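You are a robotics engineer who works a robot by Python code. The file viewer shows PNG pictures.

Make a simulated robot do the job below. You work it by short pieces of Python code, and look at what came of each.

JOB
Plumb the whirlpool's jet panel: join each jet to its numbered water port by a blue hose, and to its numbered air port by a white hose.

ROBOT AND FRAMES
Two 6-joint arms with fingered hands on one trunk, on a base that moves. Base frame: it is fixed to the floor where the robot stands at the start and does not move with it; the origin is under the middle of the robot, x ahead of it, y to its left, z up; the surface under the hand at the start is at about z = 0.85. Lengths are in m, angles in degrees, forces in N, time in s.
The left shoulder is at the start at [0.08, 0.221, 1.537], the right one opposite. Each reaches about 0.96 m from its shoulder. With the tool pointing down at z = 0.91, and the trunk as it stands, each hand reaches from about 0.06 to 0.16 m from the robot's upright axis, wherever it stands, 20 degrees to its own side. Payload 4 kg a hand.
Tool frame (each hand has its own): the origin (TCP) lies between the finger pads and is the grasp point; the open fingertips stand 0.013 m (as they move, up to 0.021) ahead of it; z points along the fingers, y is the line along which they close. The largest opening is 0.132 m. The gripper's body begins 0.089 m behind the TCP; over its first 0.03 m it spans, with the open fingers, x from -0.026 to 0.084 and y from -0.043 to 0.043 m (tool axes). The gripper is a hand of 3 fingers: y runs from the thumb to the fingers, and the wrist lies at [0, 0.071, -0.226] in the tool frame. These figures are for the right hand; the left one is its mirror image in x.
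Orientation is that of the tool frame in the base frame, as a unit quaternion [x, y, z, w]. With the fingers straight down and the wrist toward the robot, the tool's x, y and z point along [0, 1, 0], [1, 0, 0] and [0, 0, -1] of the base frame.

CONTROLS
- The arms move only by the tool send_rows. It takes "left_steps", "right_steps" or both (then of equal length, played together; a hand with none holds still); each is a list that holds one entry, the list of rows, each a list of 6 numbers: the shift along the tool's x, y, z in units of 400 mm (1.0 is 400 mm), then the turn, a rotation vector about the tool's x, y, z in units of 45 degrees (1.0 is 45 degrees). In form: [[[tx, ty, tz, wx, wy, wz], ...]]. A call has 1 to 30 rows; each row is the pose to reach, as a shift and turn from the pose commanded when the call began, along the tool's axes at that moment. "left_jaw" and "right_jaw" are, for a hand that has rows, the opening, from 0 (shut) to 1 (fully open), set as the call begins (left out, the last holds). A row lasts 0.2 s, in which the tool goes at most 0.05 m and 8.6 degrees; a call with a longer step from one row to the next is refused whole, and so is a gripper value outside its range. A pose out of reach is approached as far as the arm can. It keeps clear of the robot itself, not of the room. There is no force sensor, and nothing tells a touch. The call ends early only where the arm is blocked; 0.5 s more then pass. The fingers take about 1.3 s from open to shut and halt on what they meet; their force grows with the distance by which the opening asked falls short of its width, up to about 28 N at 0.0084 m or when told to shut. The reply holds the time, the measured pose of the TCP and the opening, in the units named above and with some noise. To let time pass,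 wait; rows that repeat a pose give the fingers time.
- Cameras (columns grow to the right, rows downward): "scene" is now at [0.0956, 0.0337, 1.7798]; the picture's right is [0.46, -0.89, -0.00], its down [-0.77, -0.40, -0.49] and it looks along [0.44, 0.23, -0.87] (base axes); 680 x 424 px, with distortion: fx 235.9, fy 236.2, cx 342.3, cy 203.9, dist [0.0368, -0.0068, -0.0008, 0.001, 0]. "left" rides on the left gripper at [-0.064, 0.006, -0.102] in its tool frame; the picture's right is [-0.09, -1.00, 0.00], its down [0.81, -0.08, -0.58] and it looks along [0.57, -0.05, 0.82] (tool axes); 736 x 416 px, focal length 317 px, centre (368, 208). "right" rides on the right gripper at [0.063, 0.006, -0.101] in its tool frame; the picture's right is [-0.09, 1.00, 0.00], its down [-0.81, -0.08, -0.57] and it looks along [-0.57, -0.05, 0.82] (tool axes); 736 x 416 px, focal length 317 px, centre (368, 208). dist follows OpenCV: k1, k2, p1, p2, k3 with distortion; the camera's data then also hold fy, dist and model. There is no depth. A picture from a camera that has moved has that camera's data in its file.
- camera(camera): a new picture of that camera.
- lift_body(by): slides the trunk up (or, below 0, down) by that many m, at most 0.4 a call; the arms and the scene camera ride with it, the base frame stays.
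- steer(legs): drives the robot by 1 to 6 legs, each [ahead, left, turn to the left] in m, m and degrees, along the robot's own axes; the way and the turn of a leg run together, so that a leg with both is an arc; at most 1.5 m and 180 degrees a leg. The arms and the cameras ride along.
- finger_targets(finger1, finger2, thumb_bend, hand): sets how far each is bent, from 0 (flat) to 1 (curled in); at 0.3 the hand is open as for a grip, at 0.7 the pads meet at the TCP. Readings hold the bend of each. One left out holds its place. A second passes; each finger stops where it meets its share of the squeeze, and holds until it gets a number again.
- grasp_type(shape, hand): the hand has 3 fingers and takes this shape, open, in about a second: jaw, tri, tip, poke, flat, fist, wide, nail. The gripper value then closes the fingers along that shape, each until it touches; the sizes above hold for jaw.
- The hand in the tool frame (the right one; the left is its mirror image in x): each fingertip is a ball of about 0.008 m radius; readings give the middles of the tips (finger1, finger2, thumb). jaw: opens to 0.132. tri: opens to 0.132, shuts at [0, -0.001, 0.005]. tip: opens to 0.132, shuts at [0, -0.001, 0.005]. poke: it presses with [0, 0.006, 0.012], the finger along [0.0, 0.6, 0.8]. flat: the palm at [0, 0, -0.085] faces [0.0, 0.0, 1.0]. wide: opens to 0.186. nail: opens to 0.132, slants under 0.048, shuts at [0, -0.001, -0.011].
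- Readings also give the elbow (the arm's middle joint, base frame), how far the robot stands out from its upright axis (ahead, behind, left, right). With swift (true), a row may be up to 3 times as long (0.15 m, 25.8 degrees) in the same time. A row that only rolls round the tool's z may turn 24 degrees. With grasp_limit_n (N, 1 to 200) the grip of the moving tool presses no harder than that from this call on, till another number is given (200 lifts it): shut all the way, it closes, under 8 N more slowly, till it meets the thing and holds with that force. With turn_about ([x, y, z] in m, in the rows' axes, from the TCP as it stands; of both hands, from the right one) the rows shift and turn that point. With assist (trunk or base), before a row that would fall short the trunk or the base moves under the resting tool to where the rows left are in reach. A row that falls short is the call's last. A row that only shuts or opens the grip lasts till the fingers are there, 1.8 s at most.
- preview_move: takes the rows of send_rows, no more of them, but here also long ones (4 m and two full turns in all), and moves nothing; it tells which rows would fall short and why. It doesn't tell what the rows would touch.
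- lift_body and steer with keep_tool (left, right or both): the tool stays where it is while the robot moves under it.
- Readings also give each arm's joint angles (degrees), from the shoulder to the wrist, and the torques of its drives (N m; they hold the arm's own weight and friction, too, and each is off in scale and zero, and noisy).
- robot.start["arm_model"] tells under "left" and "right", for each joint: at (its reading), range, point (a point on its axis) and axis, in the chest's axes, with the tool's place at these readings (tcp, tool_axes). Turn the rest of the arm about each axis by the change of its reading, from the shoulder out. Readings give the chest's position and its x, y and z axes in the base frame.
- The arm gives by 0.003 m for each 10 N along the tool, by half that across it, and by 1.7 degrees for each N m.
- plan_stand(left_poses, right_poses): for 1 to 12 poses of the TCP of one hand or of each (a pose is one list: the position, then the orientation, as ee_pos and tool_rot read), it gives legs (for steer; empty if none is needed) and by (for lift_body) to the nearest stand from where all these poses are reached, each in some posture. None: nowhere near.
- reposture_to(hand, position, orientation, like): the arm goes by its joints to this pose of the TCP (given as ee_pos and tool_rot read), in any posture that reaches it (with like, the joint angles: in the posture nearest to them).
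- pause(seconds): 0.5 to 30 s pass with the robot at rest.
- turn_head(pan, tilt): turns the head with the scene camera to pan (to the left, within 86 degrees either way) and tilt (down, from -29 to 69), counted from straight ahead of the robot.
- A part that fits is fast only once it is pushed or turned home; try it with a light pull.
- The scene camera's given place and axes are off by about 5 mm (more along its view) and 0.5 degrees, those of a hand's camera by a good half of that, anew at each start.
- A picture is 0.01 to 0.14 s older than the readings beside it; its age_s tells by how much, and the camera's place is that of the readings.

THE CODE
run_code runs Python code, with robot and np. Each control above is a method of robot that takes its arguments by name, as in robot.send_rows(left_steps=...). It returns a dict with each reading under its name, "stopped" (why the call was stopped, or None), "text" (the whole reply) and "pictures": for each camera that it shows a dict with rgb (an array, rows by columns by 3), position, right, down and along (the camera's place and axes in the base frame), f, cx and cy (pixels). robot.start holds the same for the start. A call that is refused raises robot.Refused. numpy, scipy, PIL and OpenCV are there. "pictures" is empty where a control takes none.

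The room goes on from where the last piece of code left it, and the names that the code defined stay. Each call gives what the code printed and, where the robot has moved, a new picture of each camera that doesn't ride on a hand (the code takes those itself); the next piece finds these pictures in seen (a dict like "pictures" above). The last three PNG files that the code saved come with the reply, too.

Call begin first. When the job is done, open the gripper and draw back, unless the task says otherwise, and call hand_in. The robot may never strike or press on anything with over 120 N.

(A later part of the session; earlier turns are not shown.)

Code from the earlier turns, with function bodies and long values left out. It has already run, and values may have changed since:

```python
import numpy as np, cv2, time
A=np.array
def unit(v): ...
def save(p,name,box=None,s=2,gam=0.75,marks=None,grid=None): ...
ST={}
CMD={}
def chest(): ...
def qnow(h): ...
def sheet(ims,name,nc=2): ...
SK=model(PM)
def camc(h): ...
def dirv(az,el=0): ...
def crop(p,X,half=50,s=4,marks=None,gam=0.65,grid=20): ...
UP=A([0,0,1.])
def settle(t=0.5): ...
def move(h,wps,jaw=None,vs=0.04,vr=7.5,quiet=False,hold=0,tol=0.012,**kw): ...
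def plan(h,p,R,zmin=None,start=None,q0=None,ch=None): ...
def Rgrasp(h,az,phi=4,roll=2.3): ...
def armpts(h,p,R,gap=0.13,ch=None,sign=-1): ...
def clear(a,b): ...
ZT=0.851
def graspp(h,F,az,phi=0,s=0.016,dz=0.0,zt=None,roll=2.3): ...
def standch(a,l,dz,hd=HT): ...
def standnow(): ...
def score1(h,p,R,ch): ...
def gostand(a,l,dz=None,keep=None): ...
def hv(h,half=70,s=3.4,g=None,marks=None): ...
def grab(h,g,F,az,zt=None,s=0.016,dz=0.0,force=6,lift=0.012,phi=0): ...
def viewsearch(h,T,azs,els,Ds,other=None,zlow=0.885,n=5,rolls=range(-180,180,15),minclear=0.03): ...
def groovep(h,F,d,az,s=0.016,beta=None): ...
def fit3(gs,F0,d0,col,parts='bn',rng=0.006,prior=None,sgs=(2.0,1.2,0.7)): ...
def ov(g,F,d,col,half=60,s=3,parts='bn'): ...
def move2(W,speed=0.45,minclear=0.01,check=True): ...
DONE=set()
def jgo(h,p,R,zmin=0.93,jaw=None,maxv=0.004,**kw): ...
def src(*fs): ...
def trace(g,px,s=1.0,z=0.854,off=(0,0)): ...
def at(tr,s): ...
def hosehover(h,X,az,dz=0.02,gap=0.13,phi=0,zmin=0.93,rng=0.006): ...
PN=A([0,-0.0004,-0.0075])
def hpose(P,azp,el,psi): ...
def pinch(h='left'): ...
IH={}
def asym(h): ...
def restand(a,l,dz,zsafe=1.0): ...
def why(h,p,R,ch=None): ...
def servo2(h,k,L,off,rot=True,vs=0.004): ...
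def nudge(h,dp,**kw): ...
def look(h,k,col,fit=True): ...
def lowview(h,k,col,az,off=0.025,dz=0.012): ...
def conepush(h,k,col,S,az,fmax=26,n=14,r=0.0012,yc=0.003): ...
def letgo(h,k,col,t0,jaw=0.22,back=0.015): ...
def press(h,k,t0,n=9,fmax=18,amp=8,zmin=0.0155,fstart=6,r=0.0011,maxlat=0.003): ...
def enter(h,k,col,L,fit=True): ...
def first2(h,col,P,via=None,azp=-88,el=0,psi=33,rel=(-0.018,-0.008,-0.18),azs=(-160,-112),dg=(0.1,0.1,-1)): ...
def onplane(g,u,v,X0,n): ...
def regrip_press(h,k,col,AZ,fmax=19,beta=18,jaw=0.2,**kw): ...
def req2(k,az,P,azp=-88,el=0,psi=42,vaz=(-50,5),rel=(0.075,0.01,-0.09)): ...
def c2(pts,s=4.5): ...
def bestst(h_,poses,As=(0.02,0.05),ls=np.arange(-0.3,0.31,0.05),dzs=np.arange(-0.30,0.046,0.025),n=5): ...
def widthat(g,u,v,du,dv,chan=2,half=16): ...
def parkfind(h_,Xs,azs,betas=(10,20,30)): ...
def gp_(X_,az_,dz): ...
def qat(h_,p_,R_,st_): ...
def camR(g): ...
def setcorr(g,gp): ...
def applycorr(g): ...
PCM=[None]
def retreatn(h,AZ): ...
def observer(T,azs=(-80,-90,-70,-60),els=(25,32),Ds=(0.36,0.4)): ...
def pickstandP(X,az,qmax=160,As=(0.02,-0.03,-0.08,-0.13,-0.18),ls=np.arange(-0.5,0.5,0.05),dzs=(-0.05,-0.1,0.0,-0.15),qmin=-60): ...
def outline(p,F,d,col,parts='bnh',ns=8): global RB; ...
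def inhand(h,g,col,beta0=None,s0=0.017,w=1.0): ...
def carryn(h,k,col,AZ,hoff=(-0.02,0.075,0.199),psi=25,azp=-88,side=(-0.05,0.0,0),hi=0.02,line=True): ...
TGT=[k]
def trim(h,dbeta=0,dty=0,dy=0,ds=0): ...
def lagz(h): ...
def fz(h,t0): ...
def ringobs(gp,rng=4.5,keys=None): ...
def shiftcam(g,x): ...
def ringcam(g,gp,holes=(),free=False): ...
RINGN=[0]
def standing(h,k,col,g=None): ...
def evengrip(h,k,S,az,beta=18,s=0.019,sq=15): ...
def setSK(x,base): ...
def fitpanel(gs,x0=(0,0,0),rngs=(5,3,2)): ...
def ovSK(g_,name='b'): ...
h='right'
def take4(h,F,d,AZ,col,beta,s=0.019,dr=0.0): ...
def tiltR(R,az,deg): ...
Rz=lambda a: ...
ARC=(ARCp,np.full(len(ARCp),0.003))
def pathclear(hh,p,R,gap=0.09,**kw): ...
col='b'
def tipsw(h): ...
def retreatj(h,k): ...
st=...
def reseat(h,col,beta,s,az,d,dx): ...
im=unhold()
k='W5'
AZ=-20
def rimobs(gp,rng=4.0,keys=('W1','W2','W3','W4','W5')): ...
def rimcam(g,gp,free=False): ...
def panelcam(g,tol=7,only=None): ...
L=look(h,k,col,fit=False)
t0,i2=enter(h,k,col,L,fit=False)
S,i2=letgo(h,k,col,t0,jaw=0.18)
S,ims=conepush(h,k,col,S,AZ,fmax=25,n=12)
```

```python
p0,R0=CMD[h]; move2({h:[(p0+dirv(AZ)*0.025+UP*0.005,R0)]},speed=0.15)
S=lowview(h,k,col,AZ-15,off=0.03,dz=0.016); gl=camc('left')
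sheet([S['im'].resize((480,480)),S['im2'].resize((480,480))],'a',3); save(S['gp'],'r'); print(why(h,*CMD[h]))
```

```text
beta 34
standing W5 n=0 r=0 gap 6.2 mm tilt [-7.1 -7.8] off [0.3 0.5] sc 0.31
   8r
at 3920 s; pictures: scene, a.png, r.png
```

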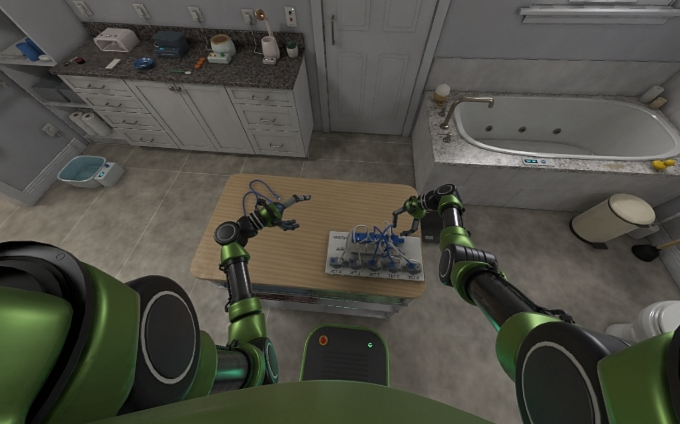

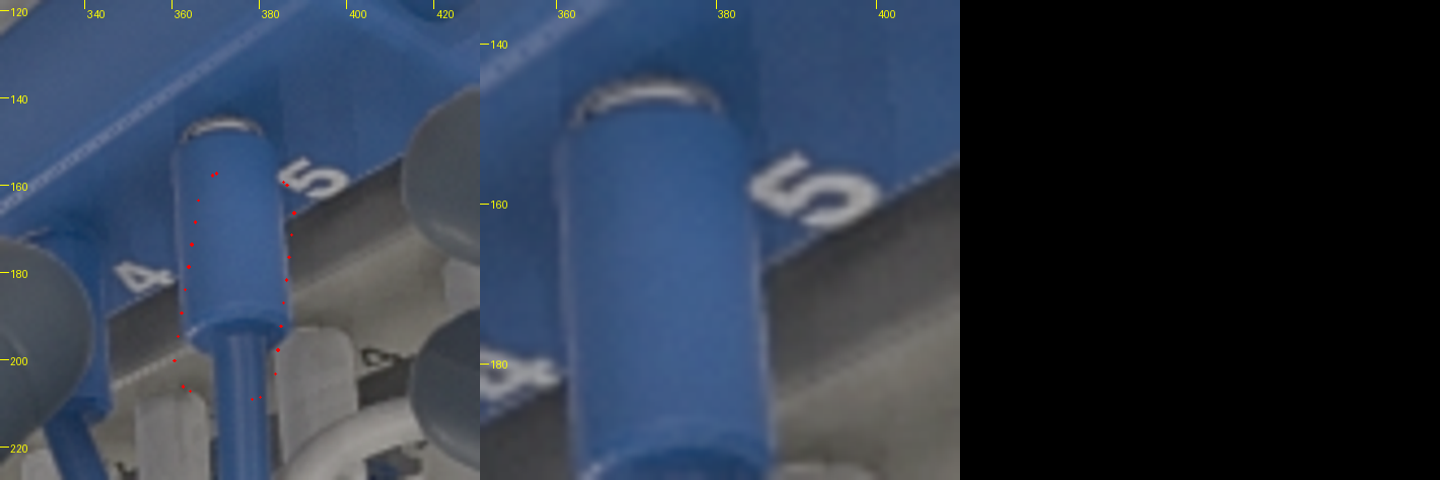

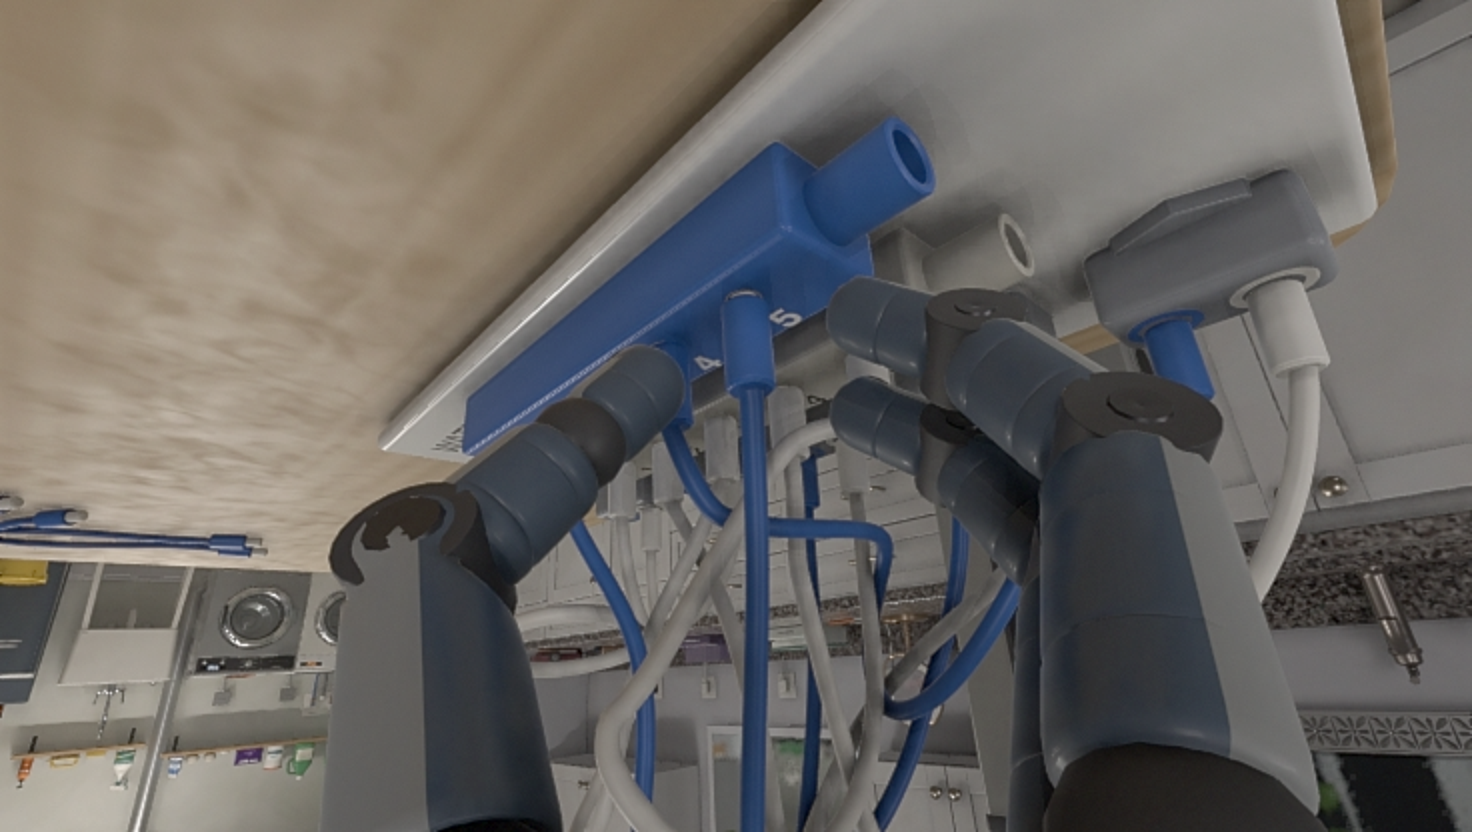

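```python
g=camc(h); dp=PCM[0]['dp']; print(dp)
g1=dict(g); g1['position']=A(g['position'])+dp
Fi,di,sc=fit3([g1],SK[k]+UP*0.002,-UP,col,rng=0.004,sgs=(1.2,.7)); r=unit(Fi-g1['position']); df=(Fi-SK[k]-UP*0.002); print(df*1000,df@r,di,sc)
g1['position']=g1['position']-(df-r*(df@r)); PCM[0]=None; setcorr(g,g1); S=dict(gp=g1,gap=2.0)
i0=ov(g1,SK[k]+UP*0.002,-UP,col,55,4.3,'b')
t0=evengrip(h,k,S,AZ,beta=18,sq=15); ims=[i0]+press(h,k,t0,fmax=13,amp=6,n=5)[-4:]
S,i2=letgo(h,k,col,t0,jaw=0.2); ims+=i2+[crop(S['gp'],SK[k]+UP*0.008,30,7.3)]
sheet([i.resize((330,330)) for i in ims],'a',4)
```

```text
[-0.0028 -0.0026 -0.    ]
[ 1.9862 -1.4139  0.5174] -0.0023572845882114768 [-0.1151  0.0646 -0.9912] 0.34081243714761167
grip [[0.0121, 0.01, 0.0046], [-0.0119, 0.0104, 0.0046], [0.0007, -0.0101, 0.0039]] asym -0.4
6(2,0)z23 8(0,3)z24 11(0,1)z22 14(0,1)z20 [[0.0119, 0.0086, 0.0051], [-0.0114, 0.0093, 0.0041], [-0.0005, -0.0077, 0.0031]]
standing W5 n=0 r=0 gap 0.9 mm tilt [-1.2  1.1] off [ 0.2 -0.1] sc 0.36
at 3943 s; pictures: scene, a.png
```

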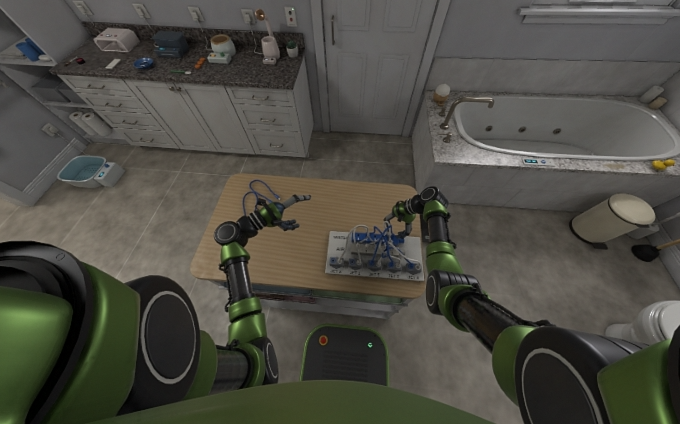

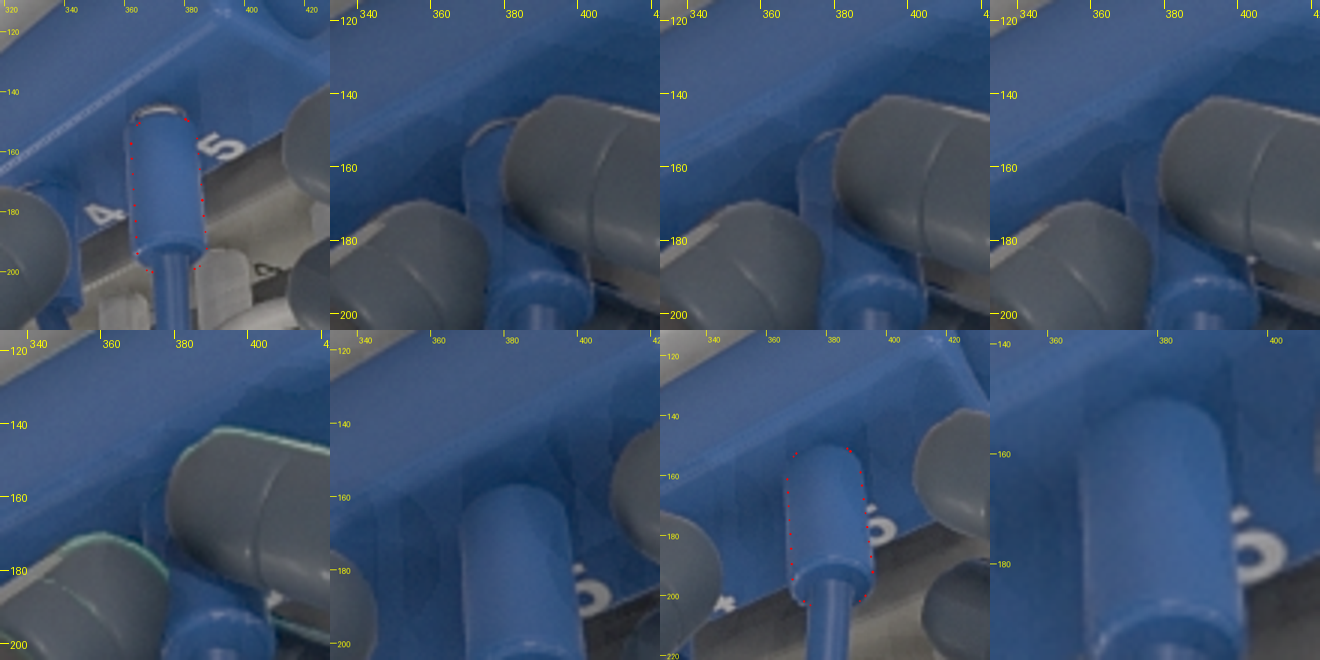

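```python
p,R=groovep(h,SK[k],-UP,AZ-15,s=0.019,beta=34); move2({h:(p+dirv(AZ-15)*0.03+UP*0.016,R)},speed=0.4); settle()
g=camc(h); g1=applycorr(g); sheet([crop(g1,SK[k]+UP*0.008,30,7.9),crop(g1,SK['W4']+UP*0.008,30,7.9)],'a',2)
```

```text
at 3946 s; pictures: scene, a.png
```

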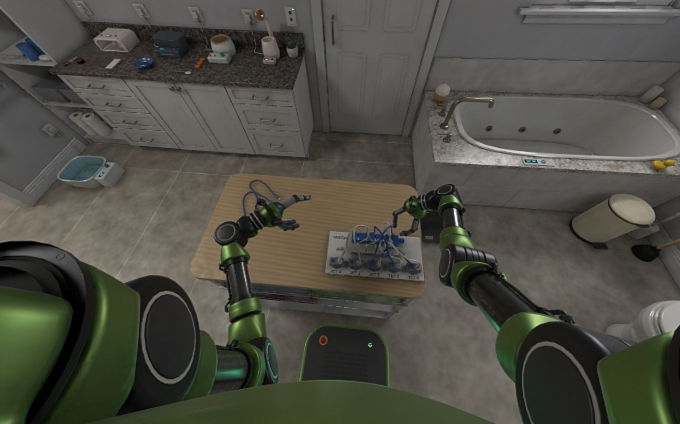

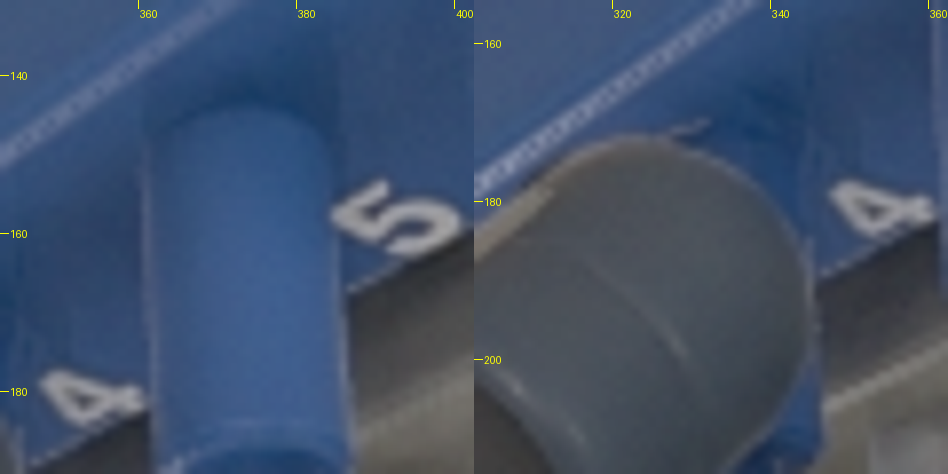

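```python
DONE.add('W5'); TGT[0]=None
p0,R0=CMD[h]
move(h,[(p0+A([0.015,-0.012,0.015]),tiltR(R0,-35,5)),(p0+A([0.04,-0.04,0.06]),tiltR(R0,-35,10))],vs=0.01,vr=3,quiet=True)
p0,R0=CMD[h]; p1,R1=groovep(h,A([0.62,-0.42,1.12]),-UP,-55,beta=20)
move2({h:[(p0+A([0.01,-0.05,0.09]),Rz(-10)*R0),(p1,R1)]},speed=0.6); move(h,CMD[h],jaw=0.6,hold=3,quiet=True)
ARCp=np.r_[ARC[0],A([[0.53,-0.14,1.08],[0.47,-0.11,1.08],[0.56,-0.16,1.03]])]; OBST=(ARCp,np.full(len(ARCp),0.012)); ARC=(ARCp,np.full(len(ARCp),0.003))
gostand(0.0,0.1,0.044); print(CMD['left'][0],CMD['right'][0])
T=A([0.62,0.50,ZT]); cand=viewsearch('left',T,[0,30,-30,60,-60],[75,65],[0.3,0.34],zlow=0.97,n=3)
c=cand[0]; jgo('left',c[7],c[8],zmin=0.97); settle(); gl=camc('left'); save(gl,'l',grid=50); print(qnow('left').round(0))
```

```text
stand [0.004 0.1   0.044 7.2  ]
[0.4713 0.3606 1.1055] [ 0.5982 -0.2585  1.1404]
[(0, 75, 0.34, -30, 26, np.float64(0.487)), (0, 75, 0.3, -30, 28, np.float64(0.488)), (0, 75, 0.3, -45, 26, np.float64(0.483))]
[ 20.   0.  97.  52. -61.  59.]
at 3959 s; pictures: scene, l.png
```

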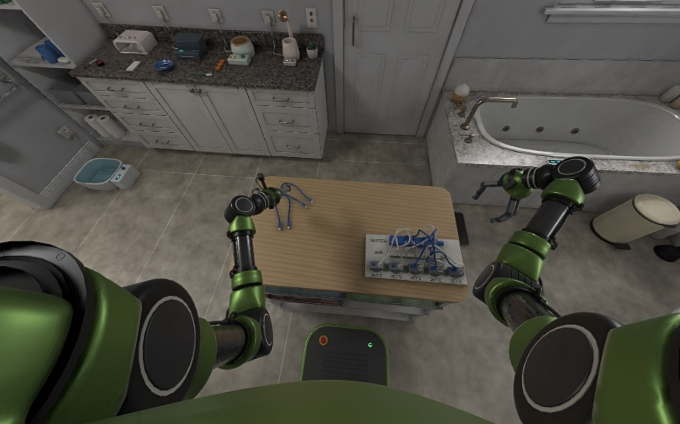

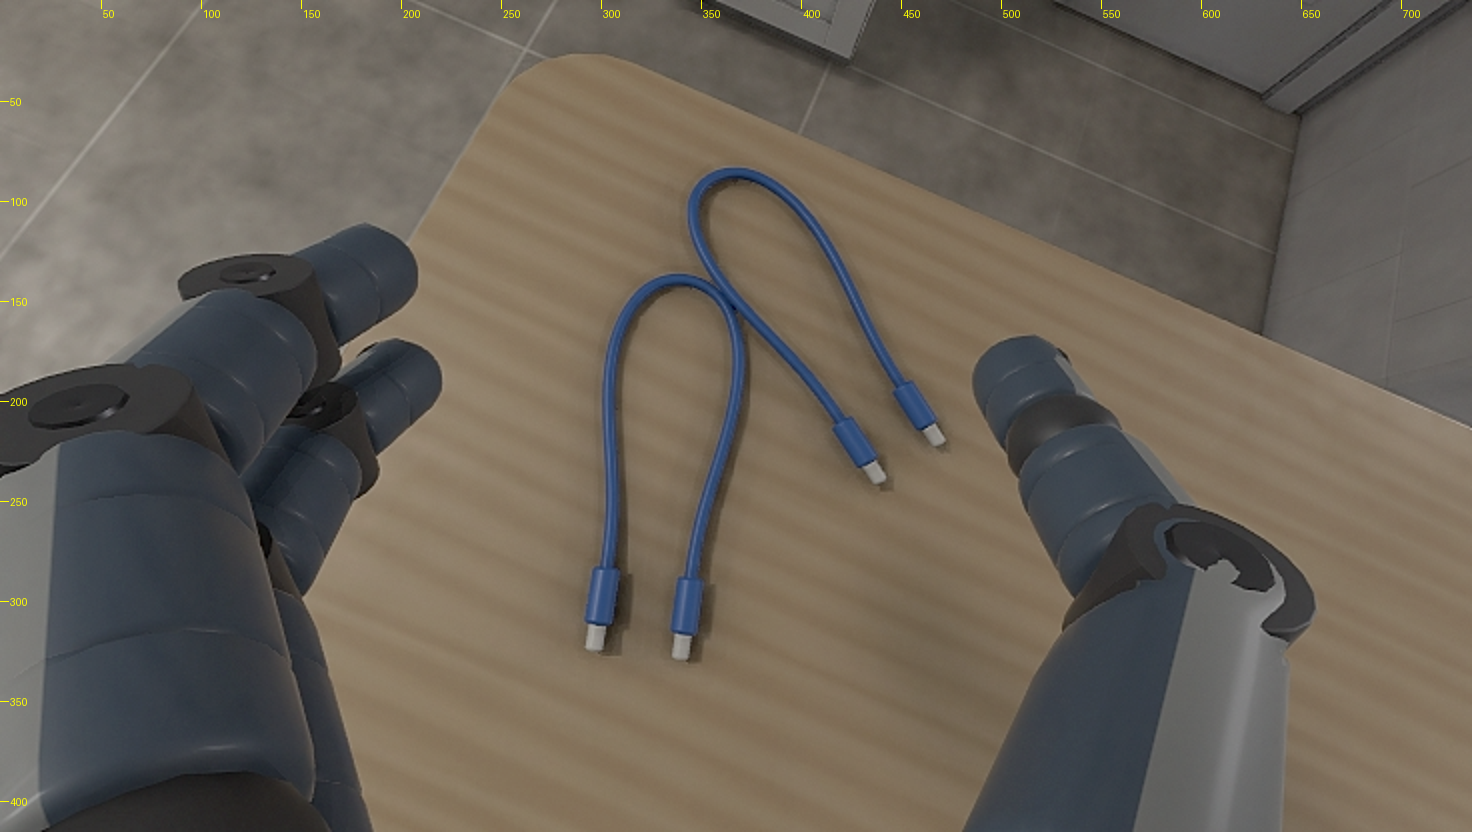

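```python
tr=trace(gl,[(606,568),(612,510),(609,440),(608,375),(620,320),(645,290),(680,279),(715,292),(735,325),(738,380),(722,450),(703,510),(691,577)],2.0)
trB3=trace(gl,[(843,421),(815,380),(780,347),(740,307),(708,260),(693,212),(705,183),(737,173),(772,185),(815,230),(850,285),(878,345),(903,385)],2.0)
X,az=at(tr,0.108); print(tr[1][-1],X,az,at(trB3,0.108),trB3[1][-1])
st=pickstandP(X,az,ls=np.arange(-0.1,0.7,0.05),dzs=(-0.05,-0.1,0.0,-0.15,-0.2)); print(st,qat('left',*graspp('left',X,az,s=0),st))
```

```text
0.3561134364878873 [0.6128 0.5732 0.854 ] 24.99783893402954 (array([0.6856, 0.5486, 0.854 ]), np.float64(60.578694391407865)) 0.35512541187349767
[]
Traceback (most recent call last):
  File "code454", line 4, in <module>
    st=pickstandP(X,az,ls=np.arange(-0.1,0.7,0.05),dzs=(-0.05,-0.1,0.0,-0.15,-0.2)); print(st,qat('left',*graspp('left',X,az,s=0),st))
  File "code368", line 12, in pickstandP
    out.sort(key=lambda t:-t[0]); print([np.round(o[1:],3).tolist() for o in out[:3]]); return out[0][1:4]
                                                                                               ~~~^^^
IndexError: list index out of range
at 3959 s; pictures: none, as the robot has not moved
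```

```python
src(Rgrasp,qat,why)
for st_ in[(0.02,0.5,-0.1),(0.02,0.3,-0.1),(0.02,0.1,-0.1),(0.02,0.0,-0.15),(-0.1,0.3,-0.1),(-0.1,0.1,-0.1),(-0.18,0.3,-0.15),(0.02,0.7,-0.1)]:
    print(st_,[why('left',*graspp('left',X,az,s=0,dz=d_),standch(*st_)) for d_ in(0,0.08)],qat('left',*graspp('left',X,az,s=0),st_))
```

```text
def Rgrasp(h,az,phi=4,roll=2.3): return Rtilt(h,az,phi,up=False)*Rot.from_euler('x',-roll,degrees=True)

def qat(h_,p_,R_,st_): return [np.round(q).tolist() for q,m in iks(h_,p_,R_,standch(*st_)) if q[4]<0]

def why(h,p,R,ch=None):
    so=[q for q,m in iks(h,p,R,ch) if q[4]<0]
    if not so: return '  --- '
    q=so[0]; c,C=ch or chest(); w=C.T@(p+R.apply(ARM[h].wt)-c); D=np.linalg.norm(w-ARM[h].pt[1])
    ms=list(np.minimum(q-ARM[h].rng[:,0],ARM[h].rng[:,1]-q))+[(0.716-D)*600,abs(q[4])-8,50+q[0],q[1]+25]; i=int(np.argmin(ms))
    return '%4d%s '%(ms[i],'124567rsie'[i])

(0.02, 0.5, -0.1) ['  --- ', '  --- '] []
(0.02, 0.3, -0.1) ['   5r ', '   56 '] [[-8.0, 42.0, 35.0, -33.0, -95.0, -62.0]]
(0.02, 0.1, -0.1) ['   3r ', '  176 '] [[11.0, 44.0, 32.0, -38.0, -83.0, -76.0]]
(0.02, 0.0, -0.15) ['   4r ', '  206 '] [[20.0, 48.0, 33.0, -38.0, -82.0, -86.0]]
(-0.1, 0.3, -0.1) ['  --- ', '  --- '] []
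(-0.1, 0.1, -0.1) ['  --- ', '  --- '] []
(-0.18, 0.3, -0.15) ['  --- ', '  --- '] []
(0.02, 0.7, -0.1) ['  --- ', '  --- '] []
at 3959 s; pictures: none, as the robot has not moved
```

```python
st=pickstandP(X,az,ls=np.arange(0.0,0.35,0.05),dzs=(-0.1,-0.125,-0.15),qmin=-100,As=(0.02,)); print(st,qat('left',*graspp('left',X,az,s=0),st))
# keep the right hand well above and to the right of the arches while the trunk sinks
p1,R1=groovep(h,A([0.58,-0.38,1.27]),-UP,-55,beta=20); print(why(h,p1,R1)); move2({h:(p1,R1)},speed=0.6)
restand(*st,zsafe=0.97); print(CMD['right'][0],clear(armpts(h,*CMD[h],0.09),OBST))
g,X,az,im=hosehover('left',X,az,rng=0.008,zmin=0.93,gap=0.12); print(X,az,qnow('left').round(0)); im.save('a.png')
```

```text
[[0.02, 0.05, -0.15, 12.266, -94.317, 0.338], [0.02, 0.1, -0.125, 11.217, -89.419, 0.366], [0.02, 0.1, -0.15, 11.314, -91.908, 0.358]]
(0.02, np.float64(0.05), -0.15) [[15.0, 43.0, 43.0, -38.0, -88.0, -85.0]]
  -16 
Traceback (most recent call last):
  File "code456", line 3, in <module>
    p1,R1=groovep(h,A([0.58,-0.38,1.27]),-UP,-55,beta=20); print(why(h,p1,R1)); move2({h:(p1,R1)},speed=0.6)
                                                                                ~~~~~^^^^^^^^^^^^^^^^^^^^^^^
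Exception: no path right: margin -2 step 2
at 3959 s; pictures: none, as the robot has not moved
```

```python
p1,R1=parkfind(h,[(0.55,-0.42,1.19),(0.5,-0.42,1.19),(0.55,-0.42,1.16),(0.45,-0.42,1.18)],(-60,-75,-90),betas=(10,20)); move2({h:(p1,R1)},speed=0.6)
st=(0.02,0.08,-0.135)
restand(*st,zsafe=0.96); print(CMD['right'][0],clear(armpts(h,*CMD[h],0.09),OBST))
g,X,az,im=hosehover('left',X,az,rng=0.008,zmin=0.93,gap=0.12); print(X,az,qnow('left').round(0)); im.save('a.png')
```

```text
[(np.float64(20.925245690954284), (0.55, -0.42, 1.16), -90, 10), (np.float64(18.702019288770828), (0.55, -0.42, 1.19), -90, 10), (np.float64(18.645209718953595), (0.55, -0.42, 1.16), -90, 20)]
stand [ 0.017  0.077 -0.135  7.6  ]
[ 0.5713 -0.4374  1.0015] 0.10412726705775997
ridge off 2.0 mm az 21 sc 0.48
[0.6121 0.5751 0.854 ] 20.99783893402954 [ 12.  41.  48. -38. -92. -85.]
at 3983 s; pictures: scene, a.png
```

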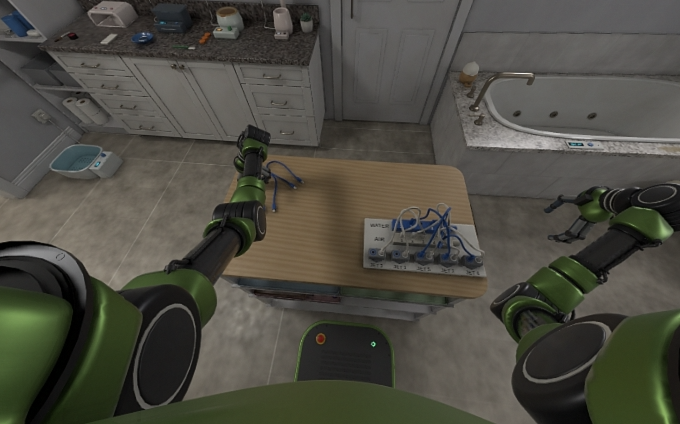

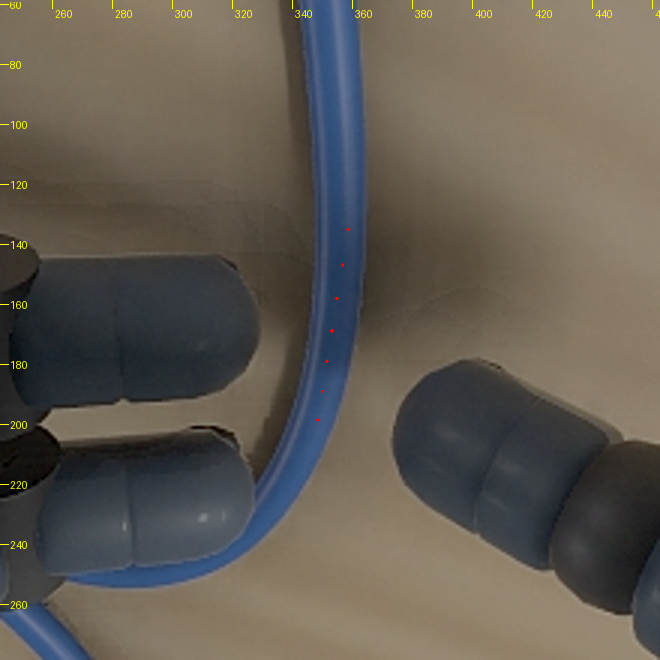

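```python
ims=grab('left',g,X,az,s=0,force=8,lift=0.035)
p0,R0=CMD['left']; move2({'left':(p0+A([-0.03,-0.05,0.03]),R0)},speed=0.3)
gostand(standnow()[0],standnow()[1],-0.03); ims.append(hv('left')); print(pinch(),ST['left_fingertips'],qnow('left').round(0))
for P in([0.58,0.3,1.17],[0.55,0.25,1.19],[0.6,0.35,1.17]):
    p,R=hpose(P,-88,-10,40); sc,w,mm,mj,q,kk=plan('left',p,R); PP=A([p_+R_.apply(PN) for p_,R_ in w]); print(P,round(mm),round(mj),q.round(0),kk,len(w),PP[::max(1,len(w)//8)].round(2).tolist())
sheet([i.resize((440,440)) for i in ims],'a',3)
```

```text
touch dtq [-1.8 -0.9] lag [-1.3 -0.3 -0.2]
tips [[-0.0119, 0.006, -0.0105], [0.0117, 0.0056, -0.0097], [0.0004, -0.0086, -0.0119]] 0.0001
stand [ 0.017  0.077 -0.032  7.6  ]
[0.5834 0.5228 1.0226] [[-0.0119, 0.006, -0.0105], [0.0117, 0.0056, -0.0097], [0.0004, -0.0086, -0.0119]] [   8.   31.   73.  -39. -104.  -94.]
[0.58, 0.3, 1.17] 8 3 [ 17.  22.  72. 111. -86. 135.] 2 45 [[0.59, 0.52, 1.02], [0.61, 0.49, 1.02], [0.63, 0.46, 1.03], [0.63, 0.45, 1.04], [0.63, 0.43, 1.05], [0.63, 0.4, 1.06], [0.62, 0.37, 1.08], [0.61, 0.34, 1.1], [0.59, 0.31, 1.13]]
[0.55, 0.25, 1.19] 10 3 [ 13.  14.  87. 109. -80. 140.] 2 46 [[0.59, 0.52, 1.02], [0.61, 0.48, 1.03], [0.62, 0.46, 1.04], [0.63, 0.43, 1.05], [0.63, 0.41, 1.06], [0.62, 0.38, 1.07], [0.61, 0.35, 1.09], [0.59, 0.31, 1.11], [0.57, 0.27, 1.14], [0.55, 0.25, 1.19]]
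[0.6, 0.35, 1.17] 6 3 [ 21.  29.  60. 111. -91. 132.] 2 45 [[0.59, 0.52, 1.02], [0.61, 0.49, 1.02], [0.63, 0.48, 1.03], [0.64, 0.46, 1.04], [0.64, 0.45, 1.05], [0.64, 0.43, 1.06], [0.63, 0.4, 1.07], [0.62, 0.38, 1.1], [0.61, 0.36, 1.13]]
at 3997 s; pictures: scene, a.png
```

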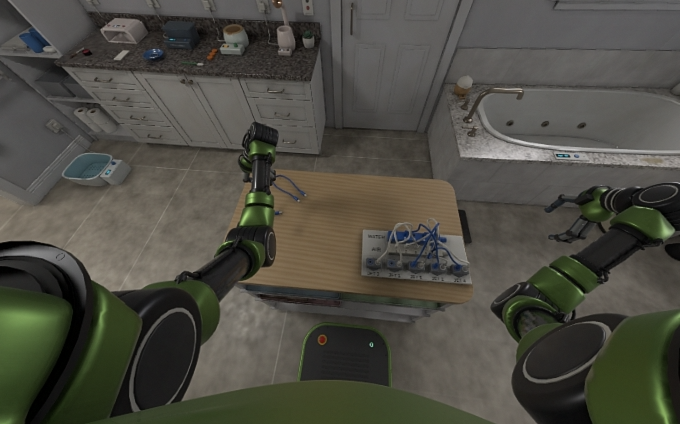

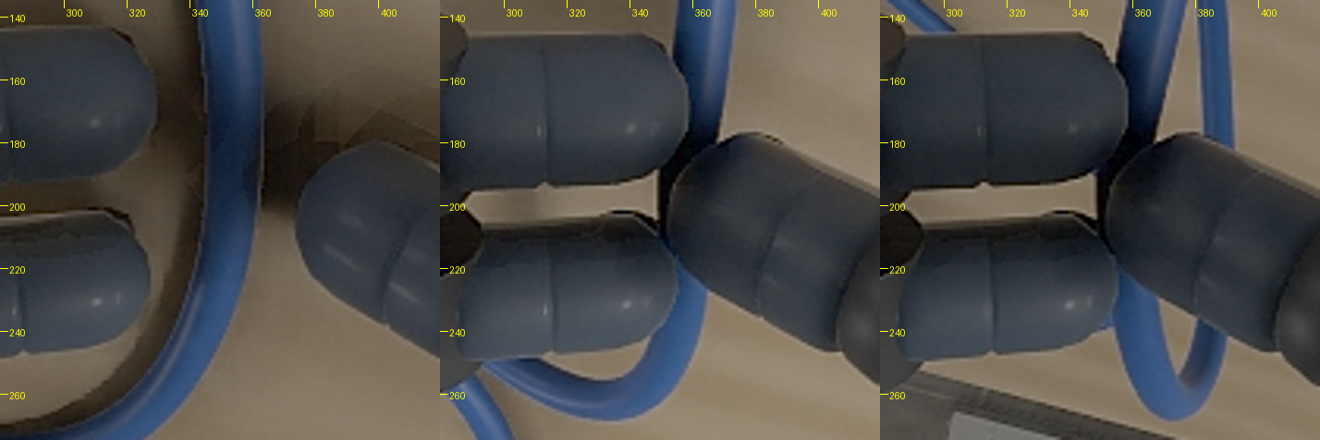

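```python
gostand(standnow()[0],standnow()[1],0.044)
p,R=hpose([0.55,0.25,1.25],-88,-10,40); sc,w,mm,mj,q,kk=plan('left',p,R); print(mm,mj,q.round(0))
if mm>2 and mj<20:
    move('left',w,vs=0.012,vr=4,quiet=True); settle(); print(ST['left_fingertips'],pinch()); hv('left').save('a.png')
```

```text
stand [0.017 0.077 0.044 7.6  ]
9.21682850399074 2.9004606266802853 [ 13.  14.  84. 110. -80. 137.]
[[-0.012, 0.0063, -0.0104], [0.0117, 0.0056, -0.0097], [0.0004, -0.0086, -0.0119]] [0.55 0.25 1.25]
at 4025 s; pictures: scene, a.png
```

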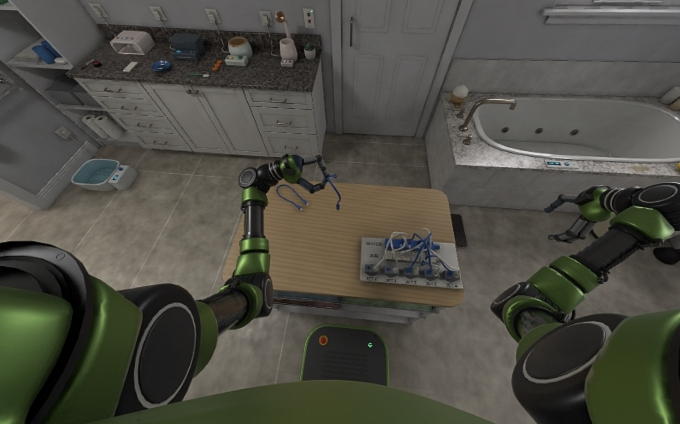

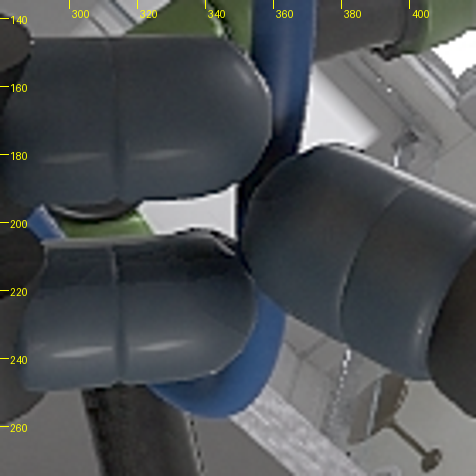

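```python
col='b'; k='J3b'; print(SK[k],SK['W3'])
move2({'left':hpose([0.58,0.16,1.30],-88,-5,38)},speed=0.35) if score1('left',*hpose([0.58,0.16,1.30],-88,-5,38),chest())>3 else print('skip')
gostand(-0.18,0.18,0.044); print(pinch(),CMD['right'][0])
a_=armpts(h,*CMD[h],0.09); print(clear((a_[0]-UP*0.098,a_[1]),OBST))
if clear((a_[0]-UP*0.098,a_[1]),OBST)>0.01: gostand(-0.18,0.18,-0.054); print(pinch(),CMD['right'][0])
p1,R1=groovep(h,A([0.31,-0.06,1.09]),-UP,-135,beta=25); pc=pathclear(h,p1,R1,zmin=1.0); print(why(h,p1,R1),pc)
```

```text
[0.4051 0.064  0.8976] [ 0.5481 -0.0872  0.8966]
stand [-0.183  0.177  0.043  7.5  ]
[0.3655 0.2355 1.2993] [ 0.3602 -0.363   1.1808]
0.112984902960741
stand [-0.183  0.177 -0.054  7.5  ]
[0.3648 0.2358 1.2027] [ 0.3598 -0.3635  1.0846]
   94  (10, 3, array([  12.,   -3.,  137.,  -10.,  -89., -134.]), np.float64(0.055))
at 4034 s; pictures: scene
```

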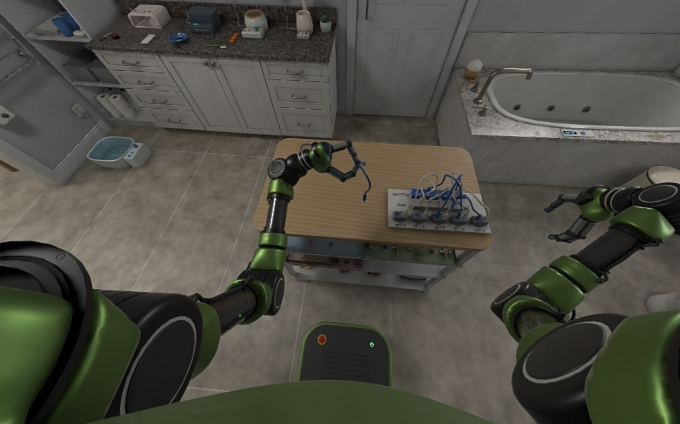

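```python
jgo(h,p1,R1,zmin=1.0)
F,d,gs,ims=first2(h,col,[0.375,0.115,1.19],psi=45,rel=(-0.022,-0.012,-0.167),azs=(-108,-150),dg=(0.1,0.15,-1)); sheet(ims,'a',3); save(gs[-1],'r')
```

```text
view az -108 beta 28 margin 21
view az -150 beta 28 margin 16
locate [0.3593 0.0793 1.026 ] [ 0.0107  0.002  -0.9999] [np.float64(0.63), np.float64(0.61)]
[-0.0157 -0.0357 -0.164 ]
at 4060 s; pictures: scene, a.png, r.png
```

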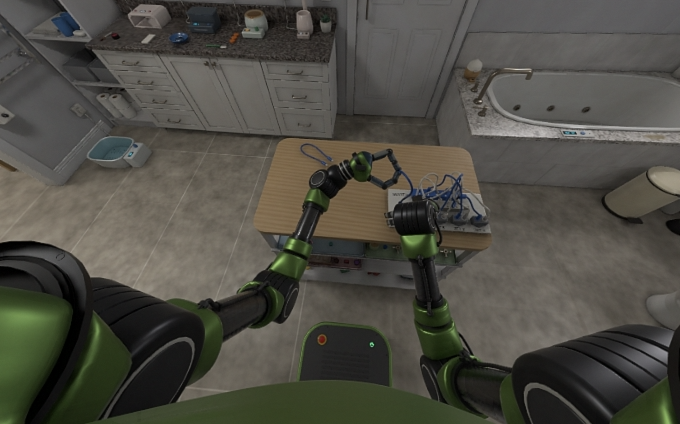

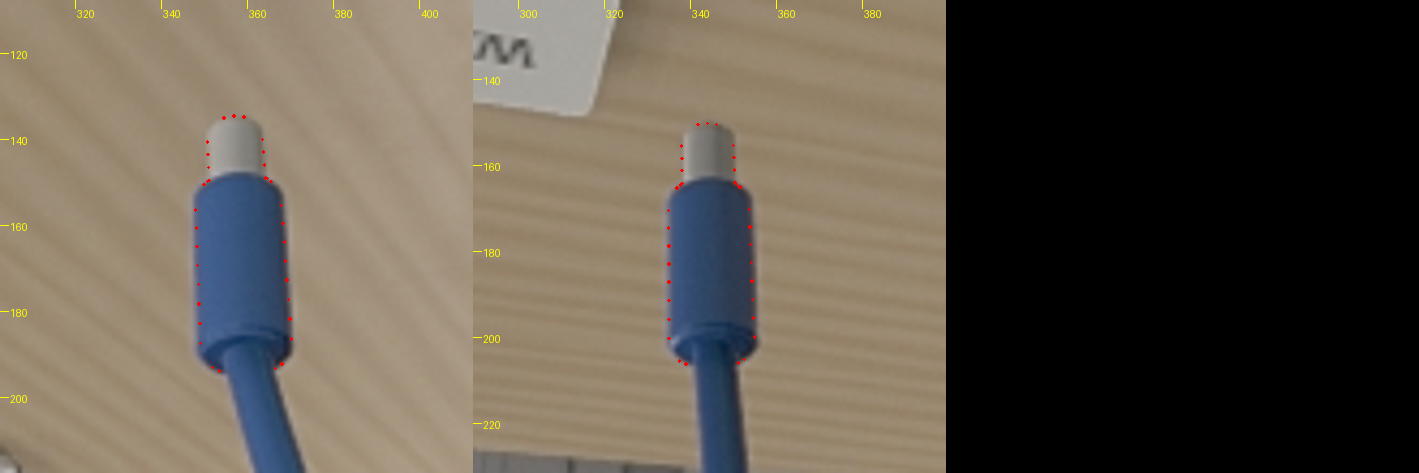

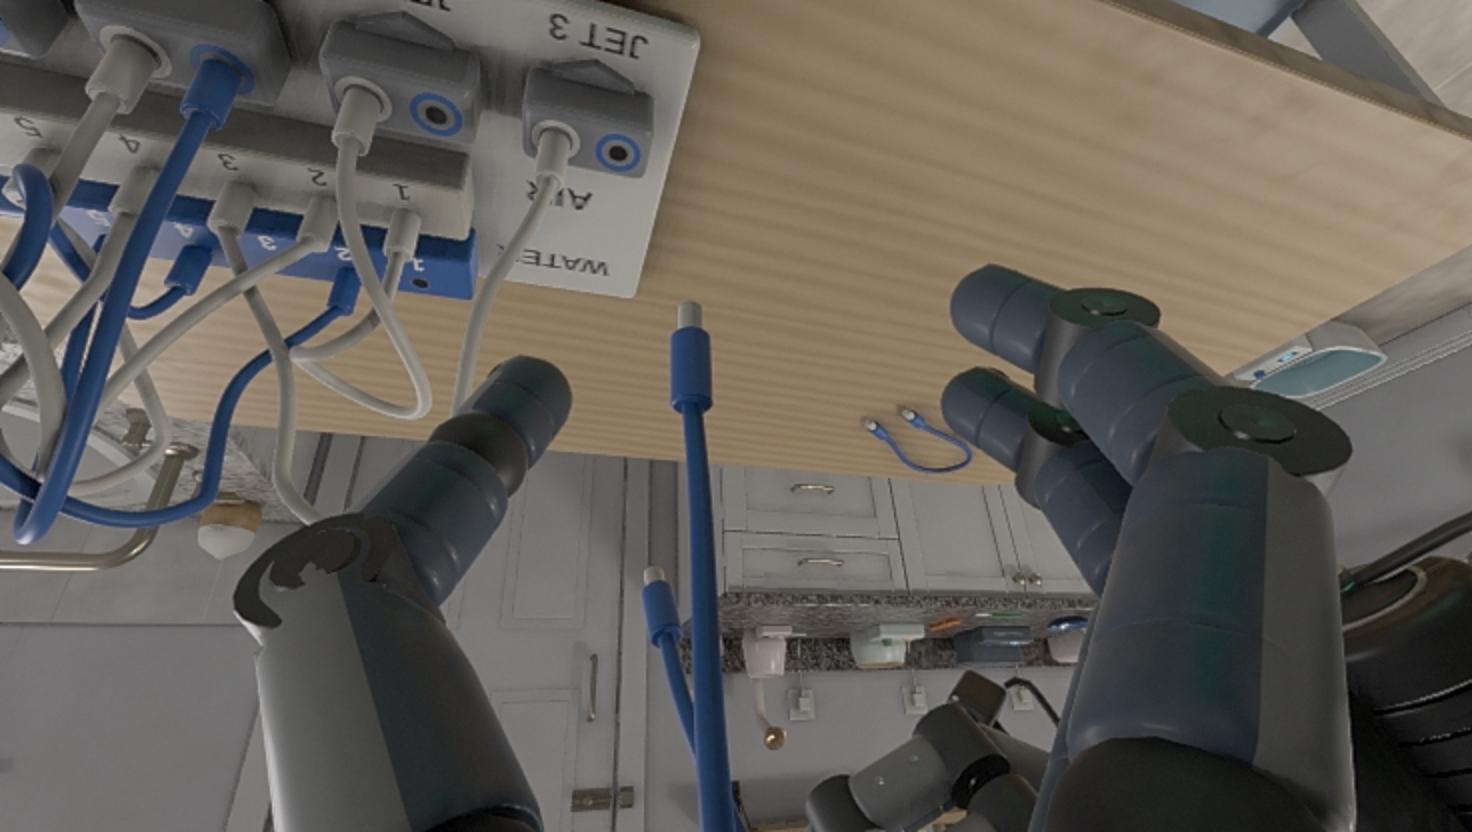

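```python
pr=groovep(h,F,d,-130,beta=27,s=0.019); cl=clear(armpts('left',*CMD['left'],0.0),armpts(h,*pr,0.04)); print(why(h,*pr),cl)
if cl>0.006:
    ims=take4(h,F,d,-130,col,27,dr=-0.0012); sheet([i.resize((440,440)) for i in ims],'a',3); print(IH[h])
```

```text
24e  0.041813068506578
take: shift [-1.6 -0.3 -0.2] depth diff 0.1 sc 0.61
seat: s 18.9 y -1.2 beta 27 sc 0.50
[[0.0116, 0.0093, 0.0053], [-0.0117, 0.0065, 0.0051], [0.0003, -0.0116, 0.0031]] asym 2.8
inhand Ft [ 5.1 -0.5 22.7] beta 14.9 s 18.8 sc 0.45
(array([ 0.0051, -0.0005,  0.0227]), array([ 0.2546, -0.1478,  0.9557]))
at 4072 s; pictures: scene, a.png
```

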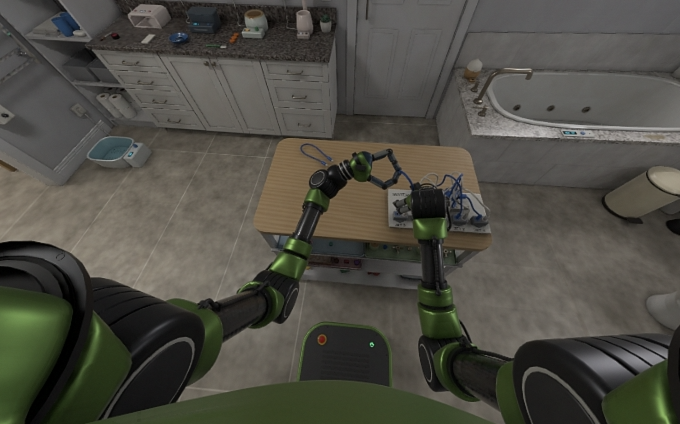

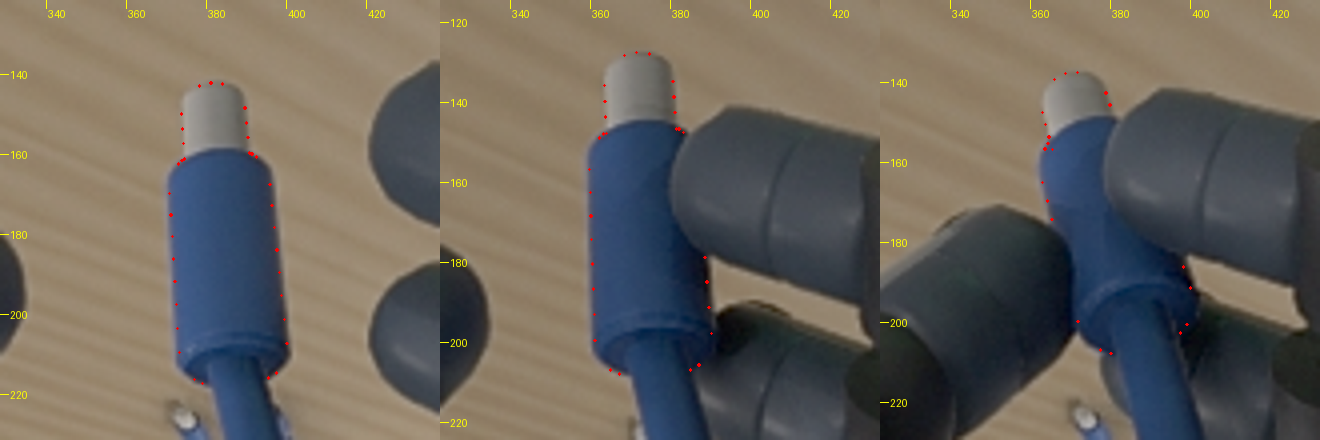

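```python
AZ=-128; TGT[0]=k; PCM[0]=None
L,ims=carryn(h,k,col,AZ,hoff=(0.008,0.06,0.172),psi=42,side=(-0.05,0.015,0),hi=0.014); print(RINGN)
nudge('left',[0,0,-0.010],vs=0.005,quiet=True)
servo2(h,k,L,UP*0.009); L=look(h,k,col); ims.append(L['im'])
servo2(h,k,L,UP*0.006,vs=0.002); L=look(h,k,col,fit=False); print(asym(h),RINGN,lagz(h)); sheet(ims[1:]+[L['im']],'a',3)
```

```text
36e    20r  clear 0.038
inhand Ft [ 5.  -0.4 22.5] beta 14.2 s 18.6 sc 0.44
J3b n=1 tip [-1.9 -1.3 17.2] tilt [0.8 0.3] beta 14.3 Ft [ 5.  -0.4 22.6] sc 0.49
asym 2.8
[132]
J3b n=3 tip [-0.4 -1.   8.2] tilt [-1.3 -1.6] beta 16.1 Ft [ 5.6 -0.4 22.5] sc 0.43
J3b n=2 tip [-0.9  0.7  6.6] tilt [ 0.2 -0.3] beta 16.1 Ft [ 5.6 -0.4 22.5] sc 0.00
0.0027999999999999995 [130] 0.3098397114816853
at 4082 s; pictures: scene, r.png, a.png
```

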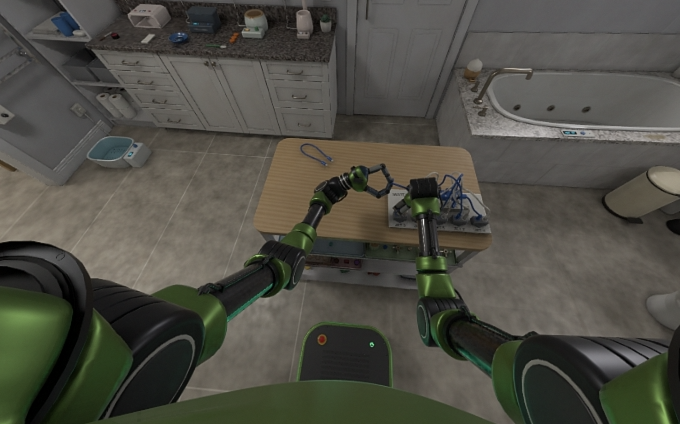

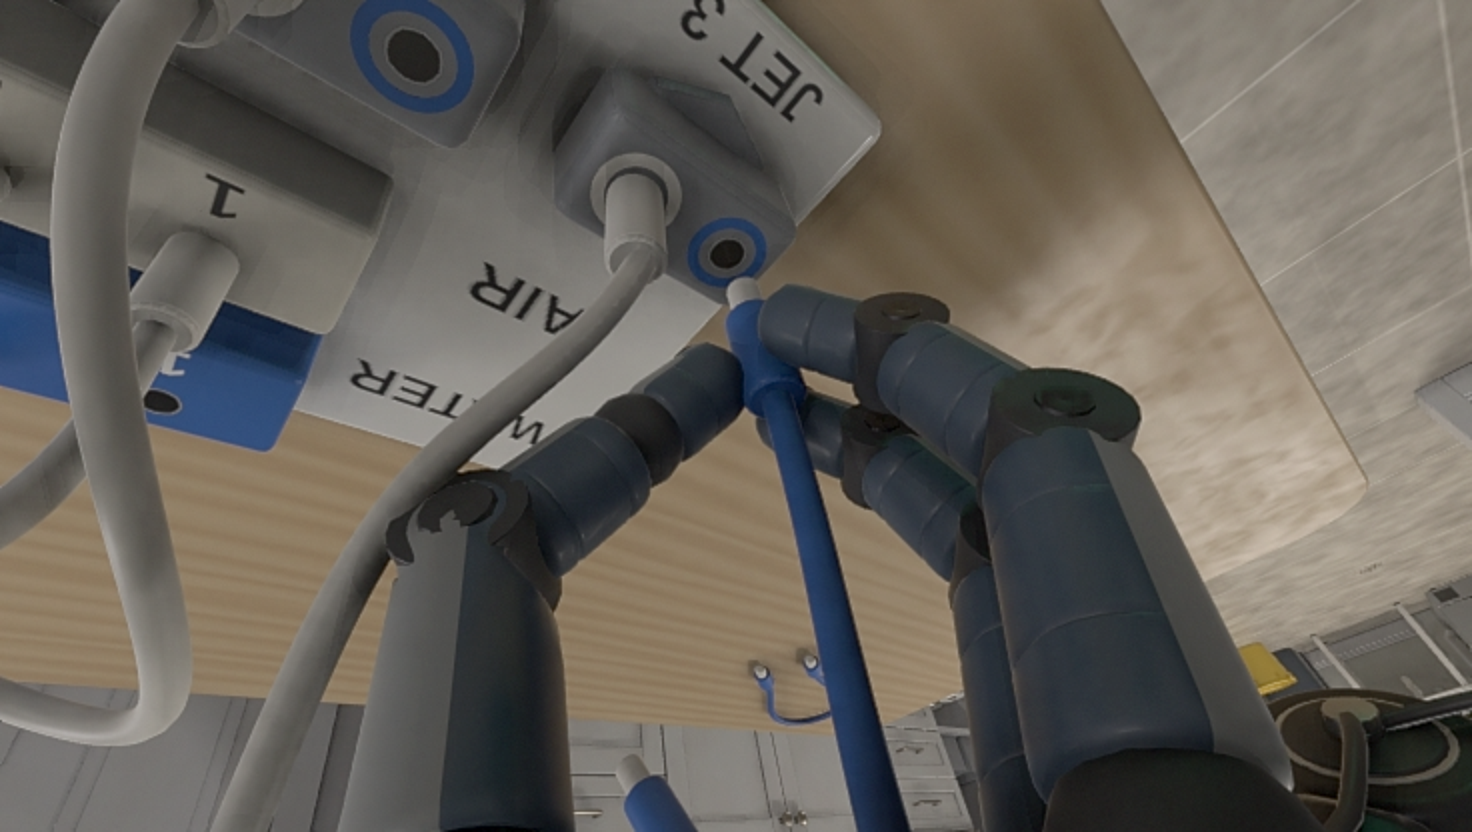

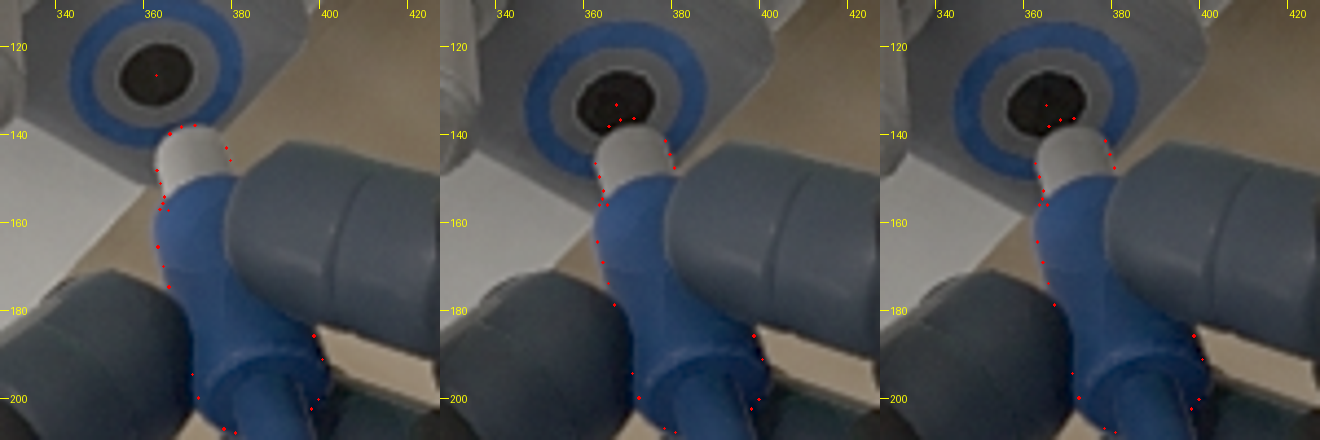

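```python
trim(h,dbeta=-2.1); L=look(h,k,col,fit=False)
t0,i2=enter(h,k,col,L,fit=False); sheet([i.resize((400,400)) for i in i2],'a',3); print(asym(h))
```

```text
J3b n=2 tip [-0.2  1.6  6.6] tilt [1.4 1.3] beta 14.0 Ft [ 4.9 -0.4 22.7] sc 0.00
J3b n=1* tip [-0.3 -2.6  2.4] tilt [1.4 1.3] beta 14.0 Ft [ 4.9 -0.4 22.7] sc 0.00
J3b n=1* tip [-0.9 -0.4  1.4] tilt [1.4 1.4] beta 14.0 Ft [ 4.9 -0.4 22.7] sc 0.00
forces [0.9 0.3 2.2 2.6]
0.0030999999999999995
at 4088 s; pictures: scene, a.png
```

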